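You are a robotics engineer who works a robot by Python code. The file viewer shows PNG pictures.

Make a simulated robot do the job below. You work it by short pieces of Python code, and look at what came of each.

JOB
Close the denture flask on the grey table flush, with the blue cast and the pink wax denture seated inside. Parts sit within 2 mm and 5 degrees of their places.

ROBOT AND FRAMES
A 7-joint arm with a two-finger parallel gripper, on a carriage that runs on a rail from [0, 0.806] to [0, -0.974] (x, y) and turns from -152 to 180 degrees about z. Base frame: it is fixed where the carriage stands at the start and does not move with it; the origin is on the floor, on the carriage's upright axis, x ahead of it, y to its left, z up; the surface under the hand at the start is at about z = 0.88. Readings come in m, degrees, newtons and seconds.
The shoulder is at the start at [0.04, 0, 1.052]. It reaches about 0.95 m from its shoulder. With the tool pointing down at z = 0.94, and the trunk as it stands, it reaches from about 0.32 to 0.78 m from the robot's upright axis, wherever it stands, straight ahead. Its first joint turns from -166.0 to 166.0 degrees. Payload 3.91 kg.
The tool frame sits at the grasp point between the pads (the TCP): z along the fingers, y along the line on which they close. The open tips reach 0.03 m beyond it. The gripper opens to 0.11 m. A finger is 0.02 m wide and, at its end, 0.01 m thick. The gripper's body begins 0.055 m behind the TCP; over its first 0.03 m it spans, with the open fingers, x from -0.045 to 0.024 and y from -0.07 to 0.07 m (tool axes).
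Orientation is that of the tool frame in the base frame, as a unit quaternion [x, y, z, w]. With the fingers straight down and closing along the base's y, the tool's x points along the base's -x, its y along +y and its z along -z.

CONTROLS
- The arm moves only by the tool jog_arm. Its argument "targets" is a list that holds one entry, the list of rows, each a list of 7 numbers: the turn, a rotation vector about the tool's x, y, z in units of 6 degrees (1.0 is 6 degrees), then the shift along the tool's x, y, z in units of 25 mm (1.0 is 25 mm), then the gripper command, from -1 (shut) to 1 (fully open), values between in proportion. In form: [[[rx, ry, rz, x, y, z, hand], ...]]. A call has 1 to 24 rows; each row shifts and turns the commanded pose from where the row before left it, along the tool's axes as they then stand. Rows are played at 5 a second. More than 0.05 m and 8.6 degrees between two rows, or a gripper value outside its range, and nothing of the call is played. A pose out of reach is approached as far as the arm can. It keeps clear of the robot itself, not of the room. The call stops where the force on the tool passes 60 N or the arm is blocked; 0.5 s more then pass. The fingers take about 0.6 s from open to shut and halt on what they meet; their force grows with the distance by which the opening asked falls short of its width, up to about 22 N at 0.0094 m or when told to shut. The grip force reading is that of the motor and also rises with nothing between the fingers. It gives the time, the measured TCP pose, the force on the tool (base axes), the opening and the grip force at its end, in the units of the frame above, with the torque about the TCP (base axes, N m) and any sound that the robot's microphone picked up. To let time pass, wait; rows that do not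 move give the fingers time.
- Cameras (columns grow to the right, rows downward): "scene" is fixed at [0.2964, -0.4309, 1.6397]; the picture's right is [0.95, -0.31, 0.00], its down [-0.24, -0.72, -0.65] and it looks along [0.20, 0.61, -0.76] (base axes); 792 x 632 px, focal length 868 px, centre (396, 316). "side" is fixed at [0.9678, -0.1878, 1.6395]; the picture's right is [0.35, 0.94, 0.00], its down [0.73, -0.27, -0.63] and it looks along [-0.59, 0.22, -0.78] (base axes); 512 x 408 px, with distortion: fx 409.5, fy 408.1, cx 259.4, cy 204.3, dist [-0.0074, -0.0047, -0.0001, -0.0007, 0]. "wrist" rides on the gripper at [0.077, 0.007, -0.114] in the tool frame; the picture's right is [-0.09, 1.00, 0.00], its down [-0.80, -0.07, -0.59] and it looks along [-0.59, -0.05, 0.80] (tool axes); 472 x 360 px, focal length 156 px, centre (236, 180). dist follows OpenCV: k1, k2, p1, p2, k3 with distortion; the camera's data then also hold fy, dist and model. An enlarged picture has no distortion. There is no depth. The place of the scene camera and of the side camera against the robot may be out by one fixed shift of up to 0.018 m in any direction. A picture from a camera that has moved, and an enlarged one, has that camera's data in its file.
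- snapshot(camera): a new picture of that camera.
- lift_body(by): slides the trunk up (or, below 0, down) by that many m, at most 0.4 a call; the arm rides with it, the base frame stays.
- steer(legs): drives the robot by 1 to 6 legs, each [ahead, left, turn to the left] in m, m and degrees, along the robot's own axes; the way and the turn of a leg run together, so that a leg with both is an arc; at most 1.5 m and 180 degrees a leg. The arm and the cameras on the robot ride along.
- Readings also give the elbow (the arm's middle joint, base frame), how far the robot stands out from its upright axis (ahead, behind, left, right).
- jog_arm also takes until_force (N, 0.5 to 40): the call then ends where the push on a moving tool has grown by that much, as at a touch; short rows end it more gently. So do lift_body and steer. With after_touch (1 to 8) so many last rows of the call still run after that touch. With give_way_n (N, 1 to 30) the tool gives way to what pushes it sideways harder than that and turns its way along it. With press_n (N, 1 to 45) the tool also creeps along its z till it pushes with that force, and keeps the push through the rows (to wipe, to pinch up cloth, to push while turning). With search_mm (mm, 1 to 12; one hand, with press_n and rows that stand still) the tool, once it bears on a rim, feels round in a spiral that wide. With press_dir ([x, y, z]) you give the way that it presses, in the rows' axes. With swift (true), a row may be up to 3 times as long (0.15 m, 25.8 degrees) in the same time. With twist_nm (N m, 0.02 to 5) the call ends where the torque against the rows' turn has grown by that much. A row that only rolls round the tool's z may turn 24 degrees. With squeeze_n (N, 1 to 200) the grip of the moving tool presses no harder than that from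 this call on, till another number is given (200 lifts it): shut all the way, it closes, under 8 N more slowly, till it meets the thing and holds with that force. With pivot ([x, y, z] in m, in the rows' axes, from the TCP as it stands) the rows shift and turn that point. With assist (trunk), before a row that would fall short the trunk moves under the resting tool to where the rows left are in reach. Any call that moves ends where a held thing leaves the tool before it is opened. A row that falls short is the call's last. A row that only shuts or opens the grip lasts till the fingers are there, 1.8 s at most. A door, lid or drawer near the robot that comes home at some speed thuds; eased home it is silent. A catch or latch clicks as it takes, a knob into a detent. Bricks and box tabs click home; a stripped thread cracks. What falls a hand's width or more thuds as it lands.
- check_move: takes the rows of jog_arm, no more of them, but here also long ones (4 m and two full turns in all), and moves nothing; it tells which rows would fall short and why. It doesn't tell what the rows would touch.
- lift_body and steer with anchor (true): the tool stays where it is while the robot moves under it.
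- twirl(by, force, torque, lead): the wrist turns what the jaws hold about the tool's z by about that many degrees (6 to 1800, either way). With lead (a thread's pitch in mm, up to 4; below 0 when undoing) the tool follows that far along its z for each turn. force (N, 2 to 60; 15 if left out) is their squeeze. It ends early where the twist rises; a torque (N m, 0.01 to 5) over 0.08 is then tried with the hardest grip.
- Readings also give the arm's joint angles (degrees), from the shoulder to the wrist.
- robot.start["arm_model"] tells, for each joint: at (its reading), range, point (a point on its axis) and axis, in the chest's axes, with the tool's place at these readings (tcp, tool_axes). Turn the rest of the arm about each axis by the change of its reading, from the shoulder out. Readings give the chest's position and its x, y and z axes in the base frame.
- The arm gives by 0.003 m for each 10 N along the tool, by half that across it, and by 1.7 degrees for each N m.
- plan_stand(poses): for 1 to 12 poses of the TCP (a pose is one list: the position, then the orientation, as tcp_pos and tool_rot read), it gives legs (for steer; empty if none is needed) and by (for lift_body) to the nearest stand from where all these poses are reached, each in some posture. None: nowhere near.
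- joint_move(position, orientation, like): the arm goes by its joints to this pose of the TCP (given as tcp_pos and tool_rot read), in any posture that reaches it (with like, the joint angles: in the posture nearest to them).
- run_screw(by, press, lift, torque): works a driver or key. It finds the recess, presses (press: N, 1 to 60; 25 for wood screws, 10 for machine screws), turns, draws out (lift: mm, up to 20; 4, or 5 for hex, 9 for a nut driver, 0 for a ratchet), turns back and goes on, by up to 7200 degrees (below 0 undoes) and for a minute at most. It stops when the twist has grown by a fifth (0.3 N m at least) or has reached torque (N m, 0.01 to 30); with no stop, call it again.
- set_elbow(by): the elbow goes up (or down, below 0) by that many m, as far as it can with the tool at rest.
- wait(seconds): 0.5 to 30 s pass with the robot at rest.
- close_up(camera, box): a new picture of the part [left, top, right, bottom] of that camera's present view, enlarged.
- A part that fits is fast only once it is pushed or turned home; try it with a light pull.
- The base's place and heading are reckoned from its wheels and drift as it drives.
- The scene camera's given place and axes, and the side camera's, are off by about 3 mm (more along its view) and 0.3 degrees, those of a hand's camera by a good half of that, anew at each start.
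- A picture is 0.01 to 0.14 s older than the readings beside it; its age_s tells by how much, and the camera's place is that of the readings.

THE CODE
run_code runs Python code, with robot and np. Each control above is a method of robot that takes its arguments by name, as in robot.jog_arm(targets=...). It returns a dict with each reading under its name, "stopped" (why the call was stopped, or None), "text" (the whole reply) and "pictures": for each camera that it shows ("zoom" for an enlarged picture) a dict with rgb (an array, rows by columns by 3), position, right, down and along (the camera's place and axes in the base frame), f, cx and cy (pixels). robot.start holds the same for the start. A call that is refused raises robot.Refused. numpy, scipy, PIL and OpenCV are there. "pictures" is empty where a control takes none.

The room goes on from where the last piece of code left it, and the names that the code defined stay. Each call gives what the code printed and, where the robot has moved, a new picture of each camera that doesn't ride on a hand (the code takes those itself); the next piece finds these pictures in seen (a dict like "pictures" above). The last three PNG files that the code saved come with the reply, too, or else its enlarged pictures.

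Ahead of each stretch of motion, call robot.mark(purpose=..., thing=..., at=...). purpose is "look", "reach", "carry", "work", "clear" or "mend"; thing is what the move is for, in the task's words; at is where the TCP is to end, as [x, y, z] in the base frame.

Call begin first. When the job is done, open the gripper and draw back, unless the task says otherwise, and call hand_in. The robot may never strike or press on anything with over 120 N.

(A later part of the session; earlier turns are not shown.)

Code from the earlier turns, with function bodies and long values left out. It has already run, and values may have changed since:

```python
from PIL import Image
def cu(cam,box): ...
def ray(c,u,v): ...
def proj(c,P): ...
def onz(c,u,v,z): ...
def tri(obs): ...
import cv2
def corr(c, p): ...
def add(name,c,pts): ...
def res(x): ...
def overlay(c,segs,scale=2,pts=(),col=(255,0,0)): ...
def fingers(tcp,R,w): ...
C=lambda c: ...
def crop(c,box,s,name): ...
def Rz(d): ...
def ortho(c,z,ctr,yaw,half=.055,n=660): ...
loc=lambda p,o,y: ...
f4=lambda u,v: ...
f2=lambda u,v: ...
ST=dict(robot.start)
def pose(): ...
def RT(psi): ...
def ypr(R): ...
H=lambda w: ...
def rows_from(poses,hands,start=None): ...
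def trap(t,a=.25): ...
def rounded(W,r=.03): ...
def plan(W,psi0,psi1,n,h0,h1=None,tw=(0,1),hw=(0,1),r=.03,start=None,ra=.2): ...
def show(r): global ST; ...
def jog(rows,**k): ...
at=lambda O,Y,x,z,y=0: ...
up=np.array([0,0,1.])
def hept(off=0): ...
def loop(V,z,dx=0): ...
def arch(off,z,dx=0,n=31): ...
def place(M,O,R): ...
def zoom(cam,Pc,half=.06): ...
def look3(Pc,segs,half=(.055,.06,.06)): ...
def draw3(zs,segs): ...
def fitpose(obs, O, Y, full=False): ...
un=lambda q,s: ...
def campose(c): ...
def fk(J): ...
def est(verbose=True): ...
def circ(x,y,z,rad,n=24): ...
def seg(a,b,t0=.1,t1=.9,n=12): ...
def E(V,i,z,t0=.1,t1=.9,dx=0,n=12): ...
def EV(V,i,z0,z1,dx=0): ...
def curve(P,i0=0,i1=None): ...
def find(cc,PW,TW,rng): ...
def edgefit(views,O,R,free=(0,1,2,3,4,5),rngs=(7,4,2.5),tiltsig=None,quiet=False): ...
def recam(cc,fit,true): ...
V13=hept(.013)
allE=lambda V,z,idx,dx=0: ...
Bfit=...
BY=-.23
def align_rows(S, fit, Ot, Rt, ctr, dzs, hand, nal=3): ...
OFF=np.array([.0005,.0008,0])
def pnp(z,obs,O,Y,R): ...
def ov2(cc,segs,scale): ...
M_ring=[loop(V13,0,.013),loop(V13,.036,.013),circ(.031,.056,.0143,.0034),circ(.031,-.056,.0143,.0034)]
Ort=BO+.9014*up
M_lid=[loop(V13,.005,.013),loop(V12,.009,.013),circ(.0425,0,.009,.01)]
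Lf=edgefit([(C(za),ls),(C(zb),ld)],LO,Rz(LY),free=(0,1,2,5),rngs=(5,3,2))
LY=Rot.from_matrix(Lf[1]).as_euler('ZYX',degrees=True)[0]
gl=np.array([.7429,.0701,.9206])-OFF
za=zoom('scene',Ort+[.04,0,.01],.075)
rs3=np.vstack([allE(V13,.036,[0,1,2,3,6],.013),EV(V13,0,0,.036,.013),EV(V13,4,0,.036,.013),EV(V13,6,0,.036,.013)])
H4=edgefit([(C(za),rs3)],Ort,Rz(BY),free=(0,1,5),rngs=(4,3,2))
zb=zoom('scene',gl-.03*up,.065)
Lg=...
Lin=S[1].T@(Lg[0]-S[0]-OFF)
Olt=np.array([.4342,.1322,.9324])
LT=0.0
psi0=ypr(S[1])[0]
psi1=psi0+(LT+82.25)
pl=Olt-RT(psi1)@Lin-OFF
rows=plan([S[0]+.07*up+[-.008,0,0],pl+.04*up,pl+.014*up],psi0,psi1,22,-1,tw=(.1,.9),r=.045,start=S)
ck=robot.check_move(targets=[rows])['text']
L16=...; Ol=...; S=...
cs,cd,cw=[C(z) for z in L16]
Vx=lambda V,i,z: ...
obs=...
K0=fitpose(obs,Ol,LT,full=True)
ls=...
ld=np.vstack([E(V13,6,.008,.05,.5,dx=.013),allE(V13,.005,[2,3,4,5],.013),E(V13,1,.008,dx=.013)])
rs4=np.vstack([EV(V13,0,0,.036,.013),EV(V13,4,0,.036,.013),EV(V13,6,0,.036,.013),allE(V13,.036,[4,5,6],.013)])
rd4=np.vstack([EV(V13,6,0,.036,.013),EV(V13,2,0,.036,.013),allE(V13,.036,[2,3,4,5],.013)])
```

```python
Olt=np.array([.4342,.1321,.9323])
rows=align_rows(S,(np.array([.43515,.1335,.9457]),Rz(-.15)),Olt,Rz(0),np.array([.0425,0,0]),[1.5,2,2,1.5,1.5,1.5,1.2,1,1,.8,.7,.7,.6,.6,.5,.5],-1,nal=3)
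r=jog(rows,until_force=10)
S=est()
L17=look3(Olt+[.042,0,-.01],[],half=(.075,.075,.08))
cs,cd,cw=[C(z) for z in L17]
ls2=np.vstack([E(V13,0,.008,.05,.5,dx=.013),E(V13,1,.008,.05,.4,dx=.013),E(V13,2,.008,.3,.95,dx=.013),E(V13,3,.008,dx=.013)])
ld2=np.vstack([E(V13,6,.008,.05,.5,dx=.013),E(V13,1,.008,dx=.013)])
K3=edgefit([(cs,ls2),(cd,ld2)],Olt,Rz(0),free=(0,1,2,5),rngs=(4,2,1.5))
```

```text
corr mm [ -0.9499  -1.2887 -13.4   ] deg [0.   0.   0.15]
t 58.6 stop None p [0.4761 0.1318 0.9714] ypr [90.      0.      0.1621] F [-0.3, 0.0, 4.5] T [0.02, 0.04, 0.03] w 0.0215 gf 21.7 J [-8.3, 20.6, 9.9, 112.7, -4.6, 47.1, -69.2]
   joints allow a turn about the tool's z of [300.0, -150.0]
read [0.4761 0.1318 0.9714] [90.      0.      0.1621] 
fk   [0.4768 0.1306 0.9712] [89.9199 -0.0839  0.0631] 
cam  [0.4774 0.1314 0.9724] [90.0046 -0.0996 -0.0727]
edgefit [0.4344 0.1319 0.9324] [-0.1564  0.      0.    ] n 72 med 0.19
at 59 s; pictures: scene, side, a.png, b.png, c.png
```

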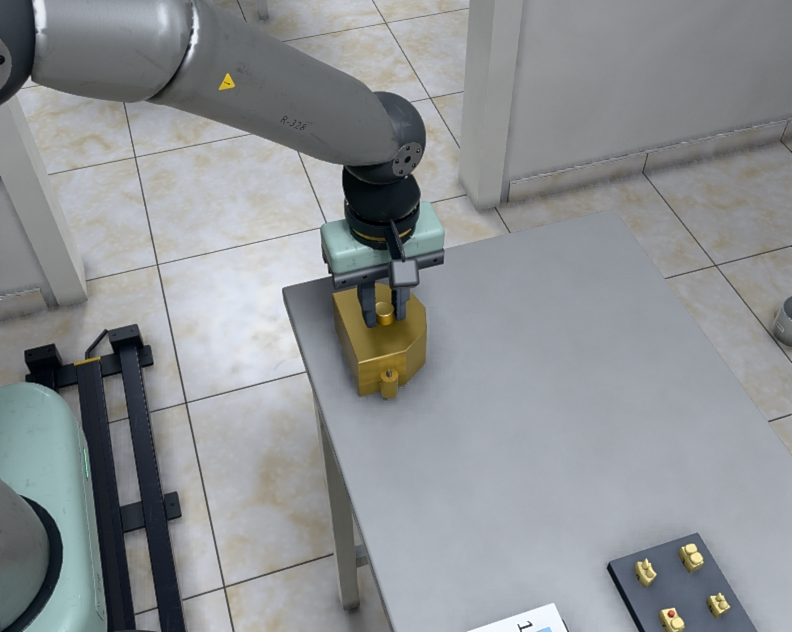

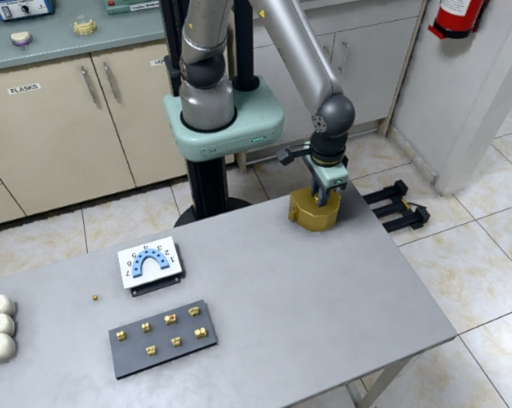

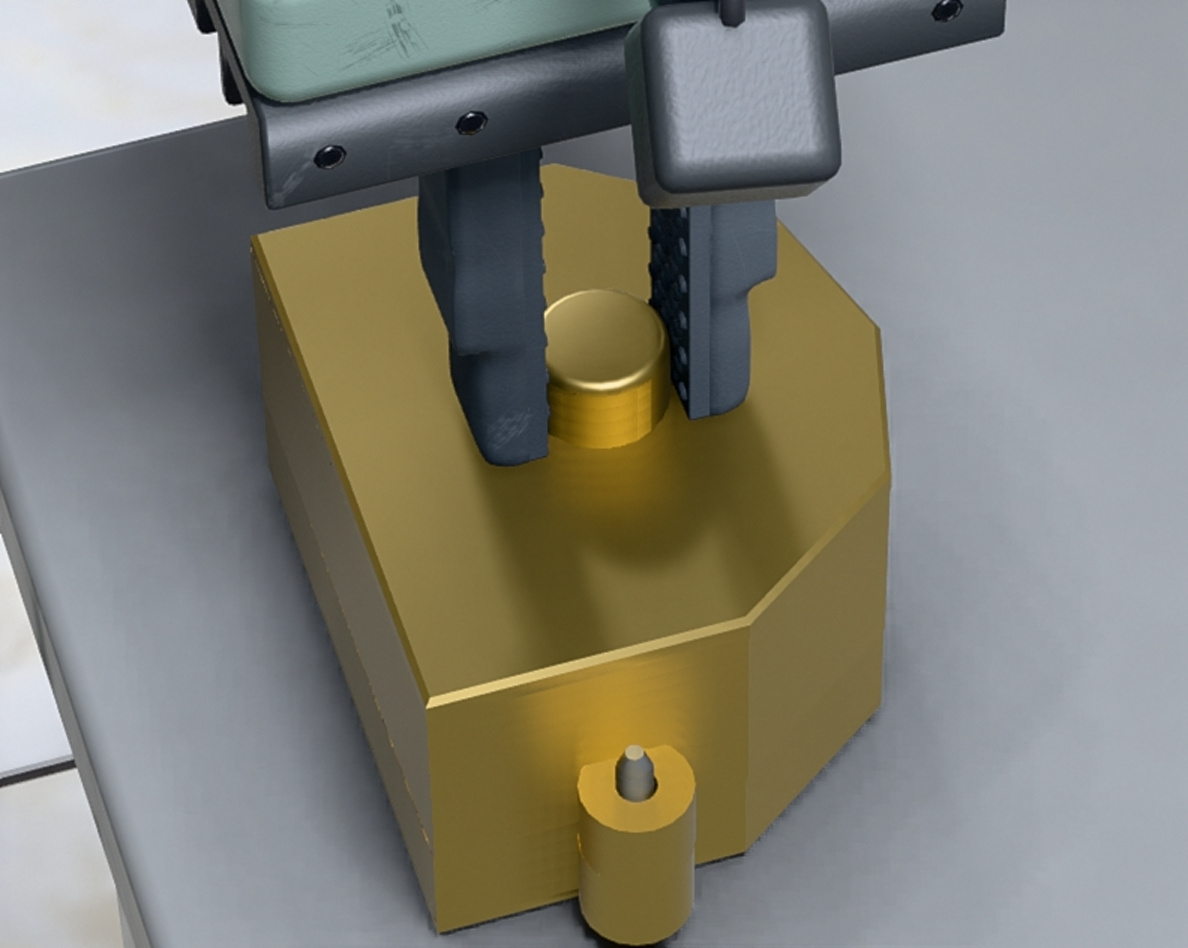

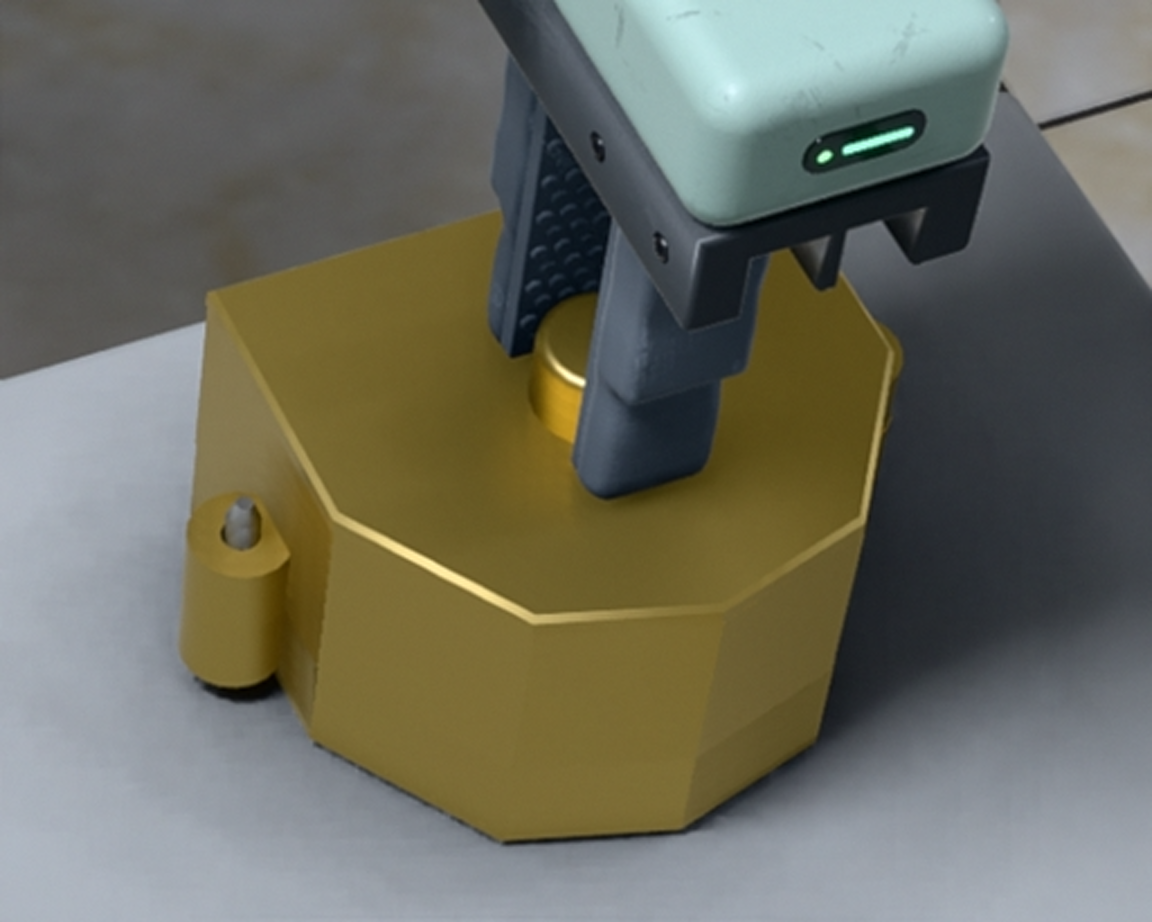

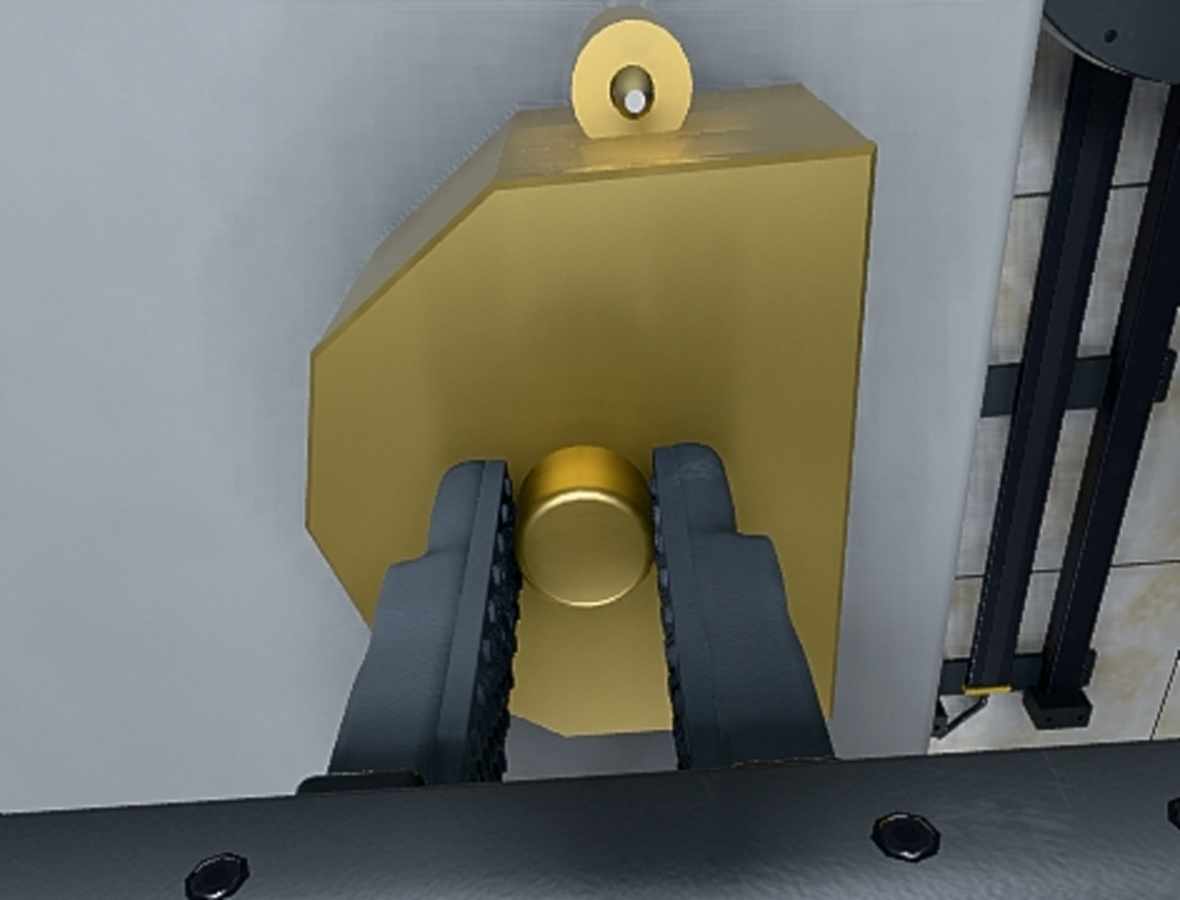

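```python
robot.mark(purpose='clear',thing='flask lid',at=[float(a) for a in S[0]+.14*up])
rows=[[0,0,0,0,0,-.1,H(.021)],[0,0,0,0,0,-.02,H(.04)],[0,0,0,0,0,0,H(.045)]]+plan([S[0]+.14*up],90,90,8,H(.045),1,start=S)
r=jog(rows)
S=est()
L18=look3(Olt+[.042,0,-.015],[],half=(.075,.075,.08))
cs,cd,cw=[C(z) for z in L18]
K4=edgefit([(cs,np.vstack([allE(V13,.008,[0,1,2,3,5],.013)])),(cd,np.vstack([allE(V13,.008,[6,0,1,3,4],.013)]))],Olt,Rz(0),rngs=(3,2,1.5))
B5=edgefit([(cs,np.vstack([allE(V13,0,[4,6],.013),E(V13,5,0,.6,.95,dx=.013)])),(cd,allE(V13,0,[2,3,4],.013))],*Bfit,free=(0,1,2,5),rngs=(3,2))
print('lid vs base mm',(K4[0]+K4[1]@[.0425,0,.005]-B5[0]-B5[1]@[.0425,0,.058])*1000)
```

```text
max step mm/deg 23.333333333333428 0.014729634763967955
t 61.4 stop None p [0.4753 0.1319 1.1111] ypr [89.9995  0.2431 -0.2431] F [-0.2, -0.3, 0.4] T [-0.02, 0.01, 0.03] w 0.1098 gf 0.0 J [-7.3, 10.9, 11.1, 101.6, -2.5, 67.6, -70.8]
   joints allow a turn about the tool's z of [250.0, -100.0]
read [0.4753 0.1319 1.1111] [89.9995  0.2431 -0.2431] 
fk   [0.4757 0.1321 1.1106] [89.9569  0.1796 -0.1761] 
cam  [0.4771 0.1319 1.112 ] [89.9891  0.2524 -0.3479]
edgefit [0.4349 0.1318 0.9324] [ 0.0522 -0.0075  0.0429] n 120 med 0.23
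edgefit [0.4345 0.1328 0.8798] [-0.1251  0.      0.    ] n 48 med 0.17
lid vs base mm [ 0.3913 -0.8684 -0.3995]
at 61 s; pictures: scene, side, a.png, b.png, c.png
```

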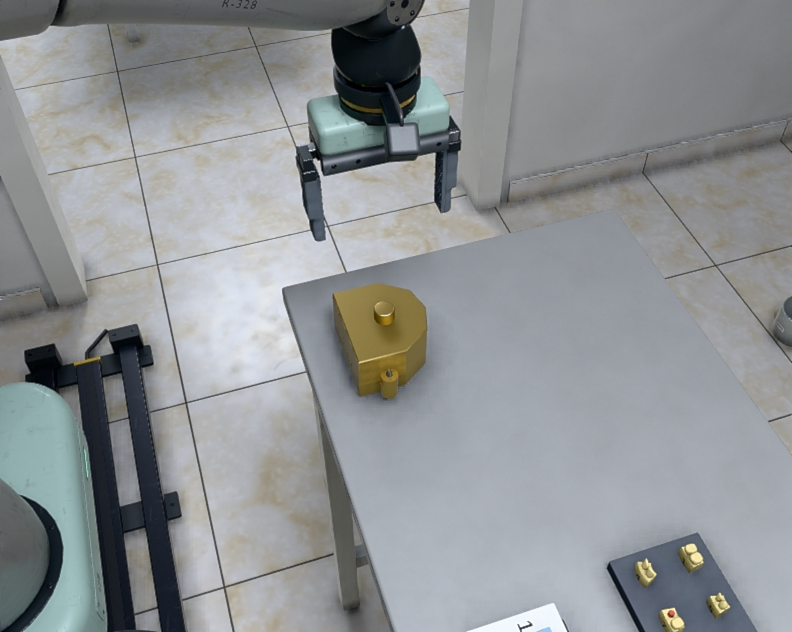

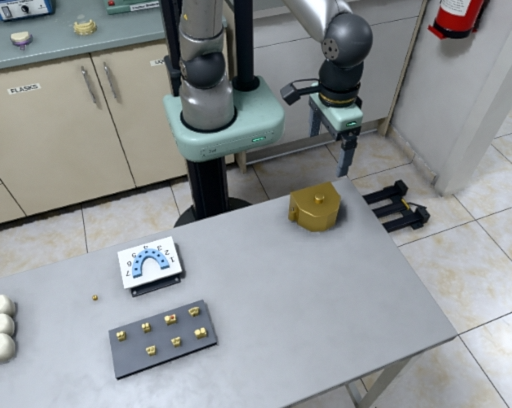

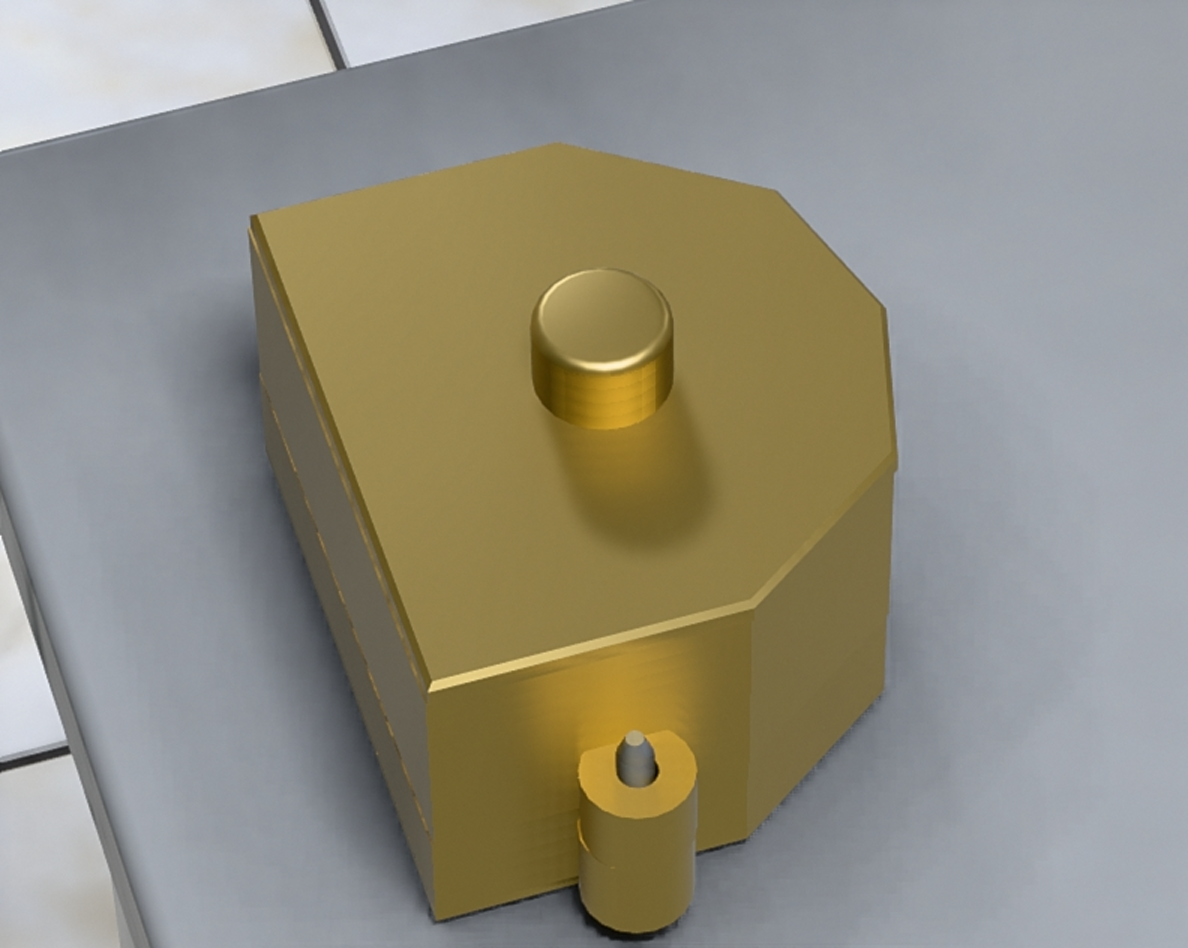

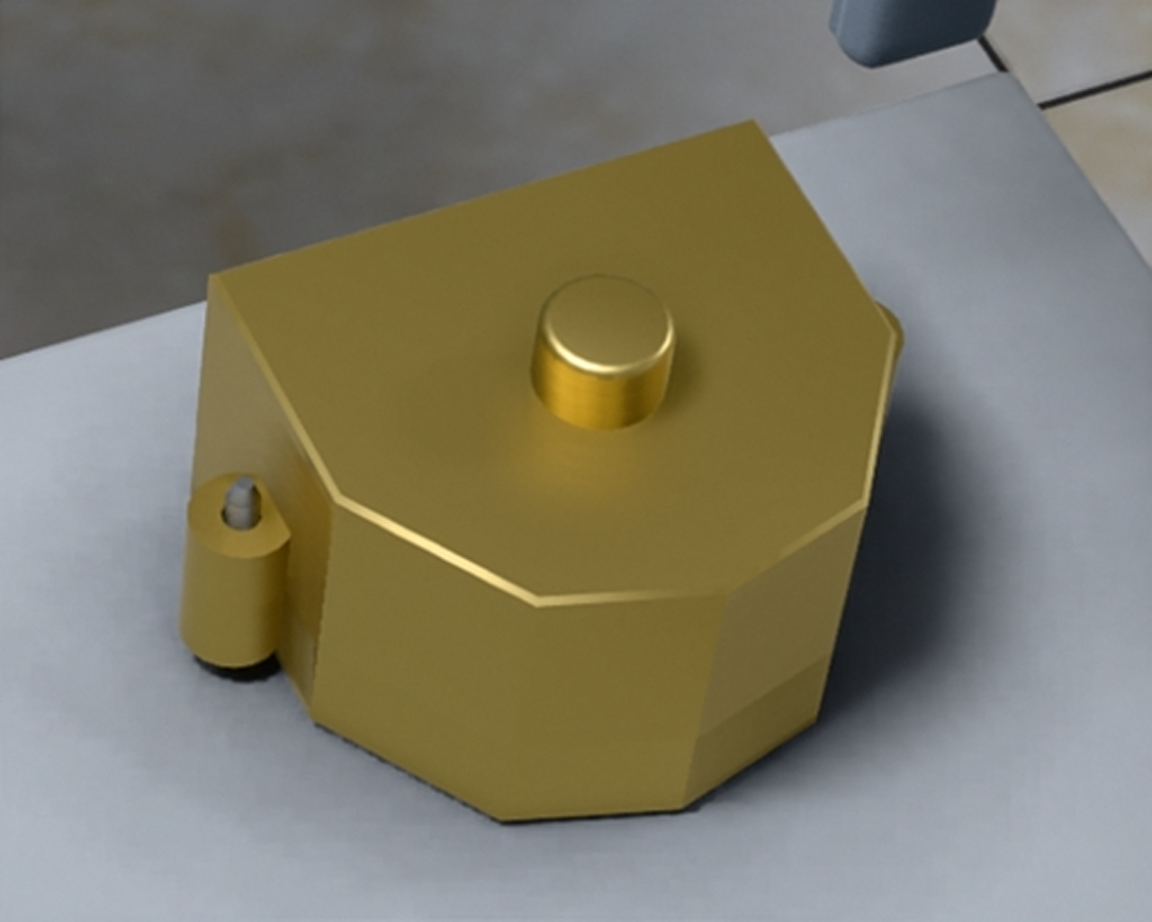

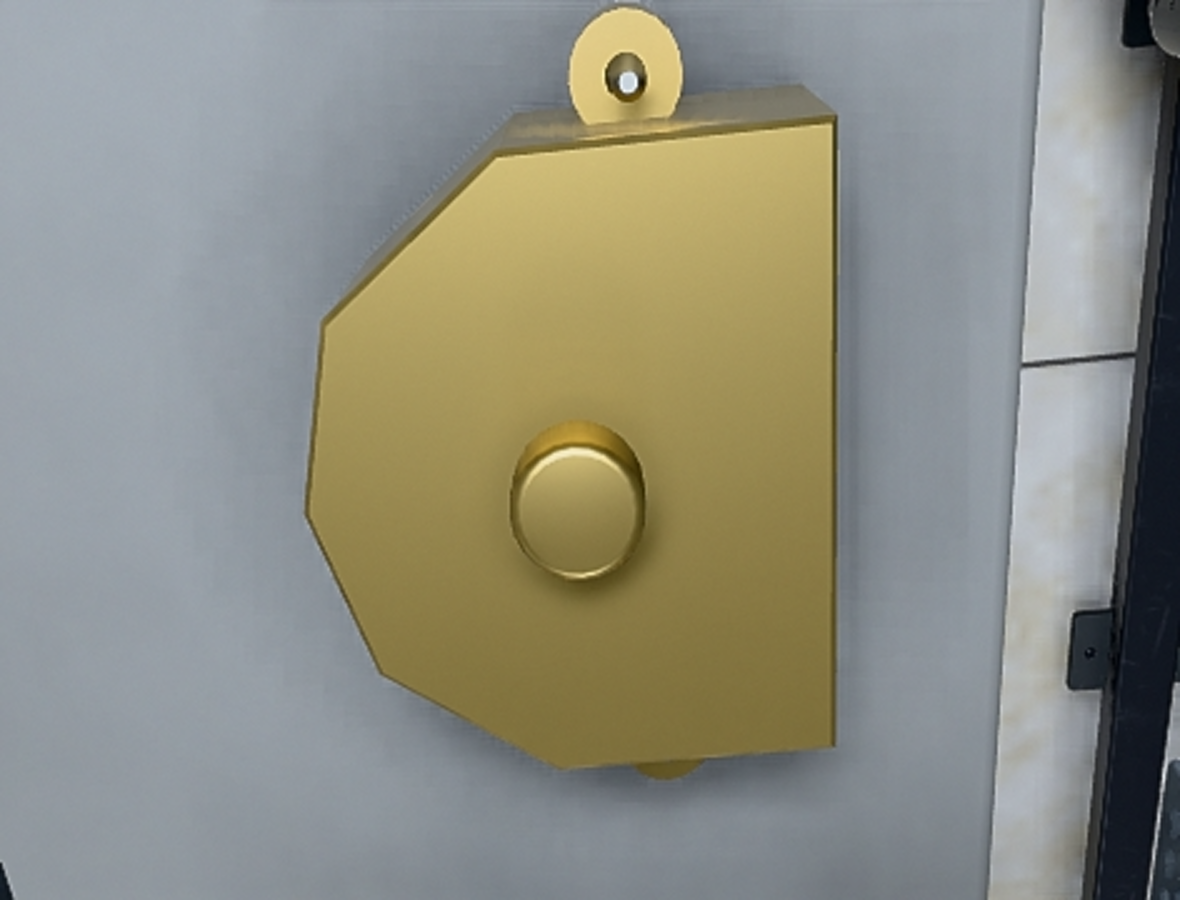

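Request:
hand_in()

```text
Handed in.
```

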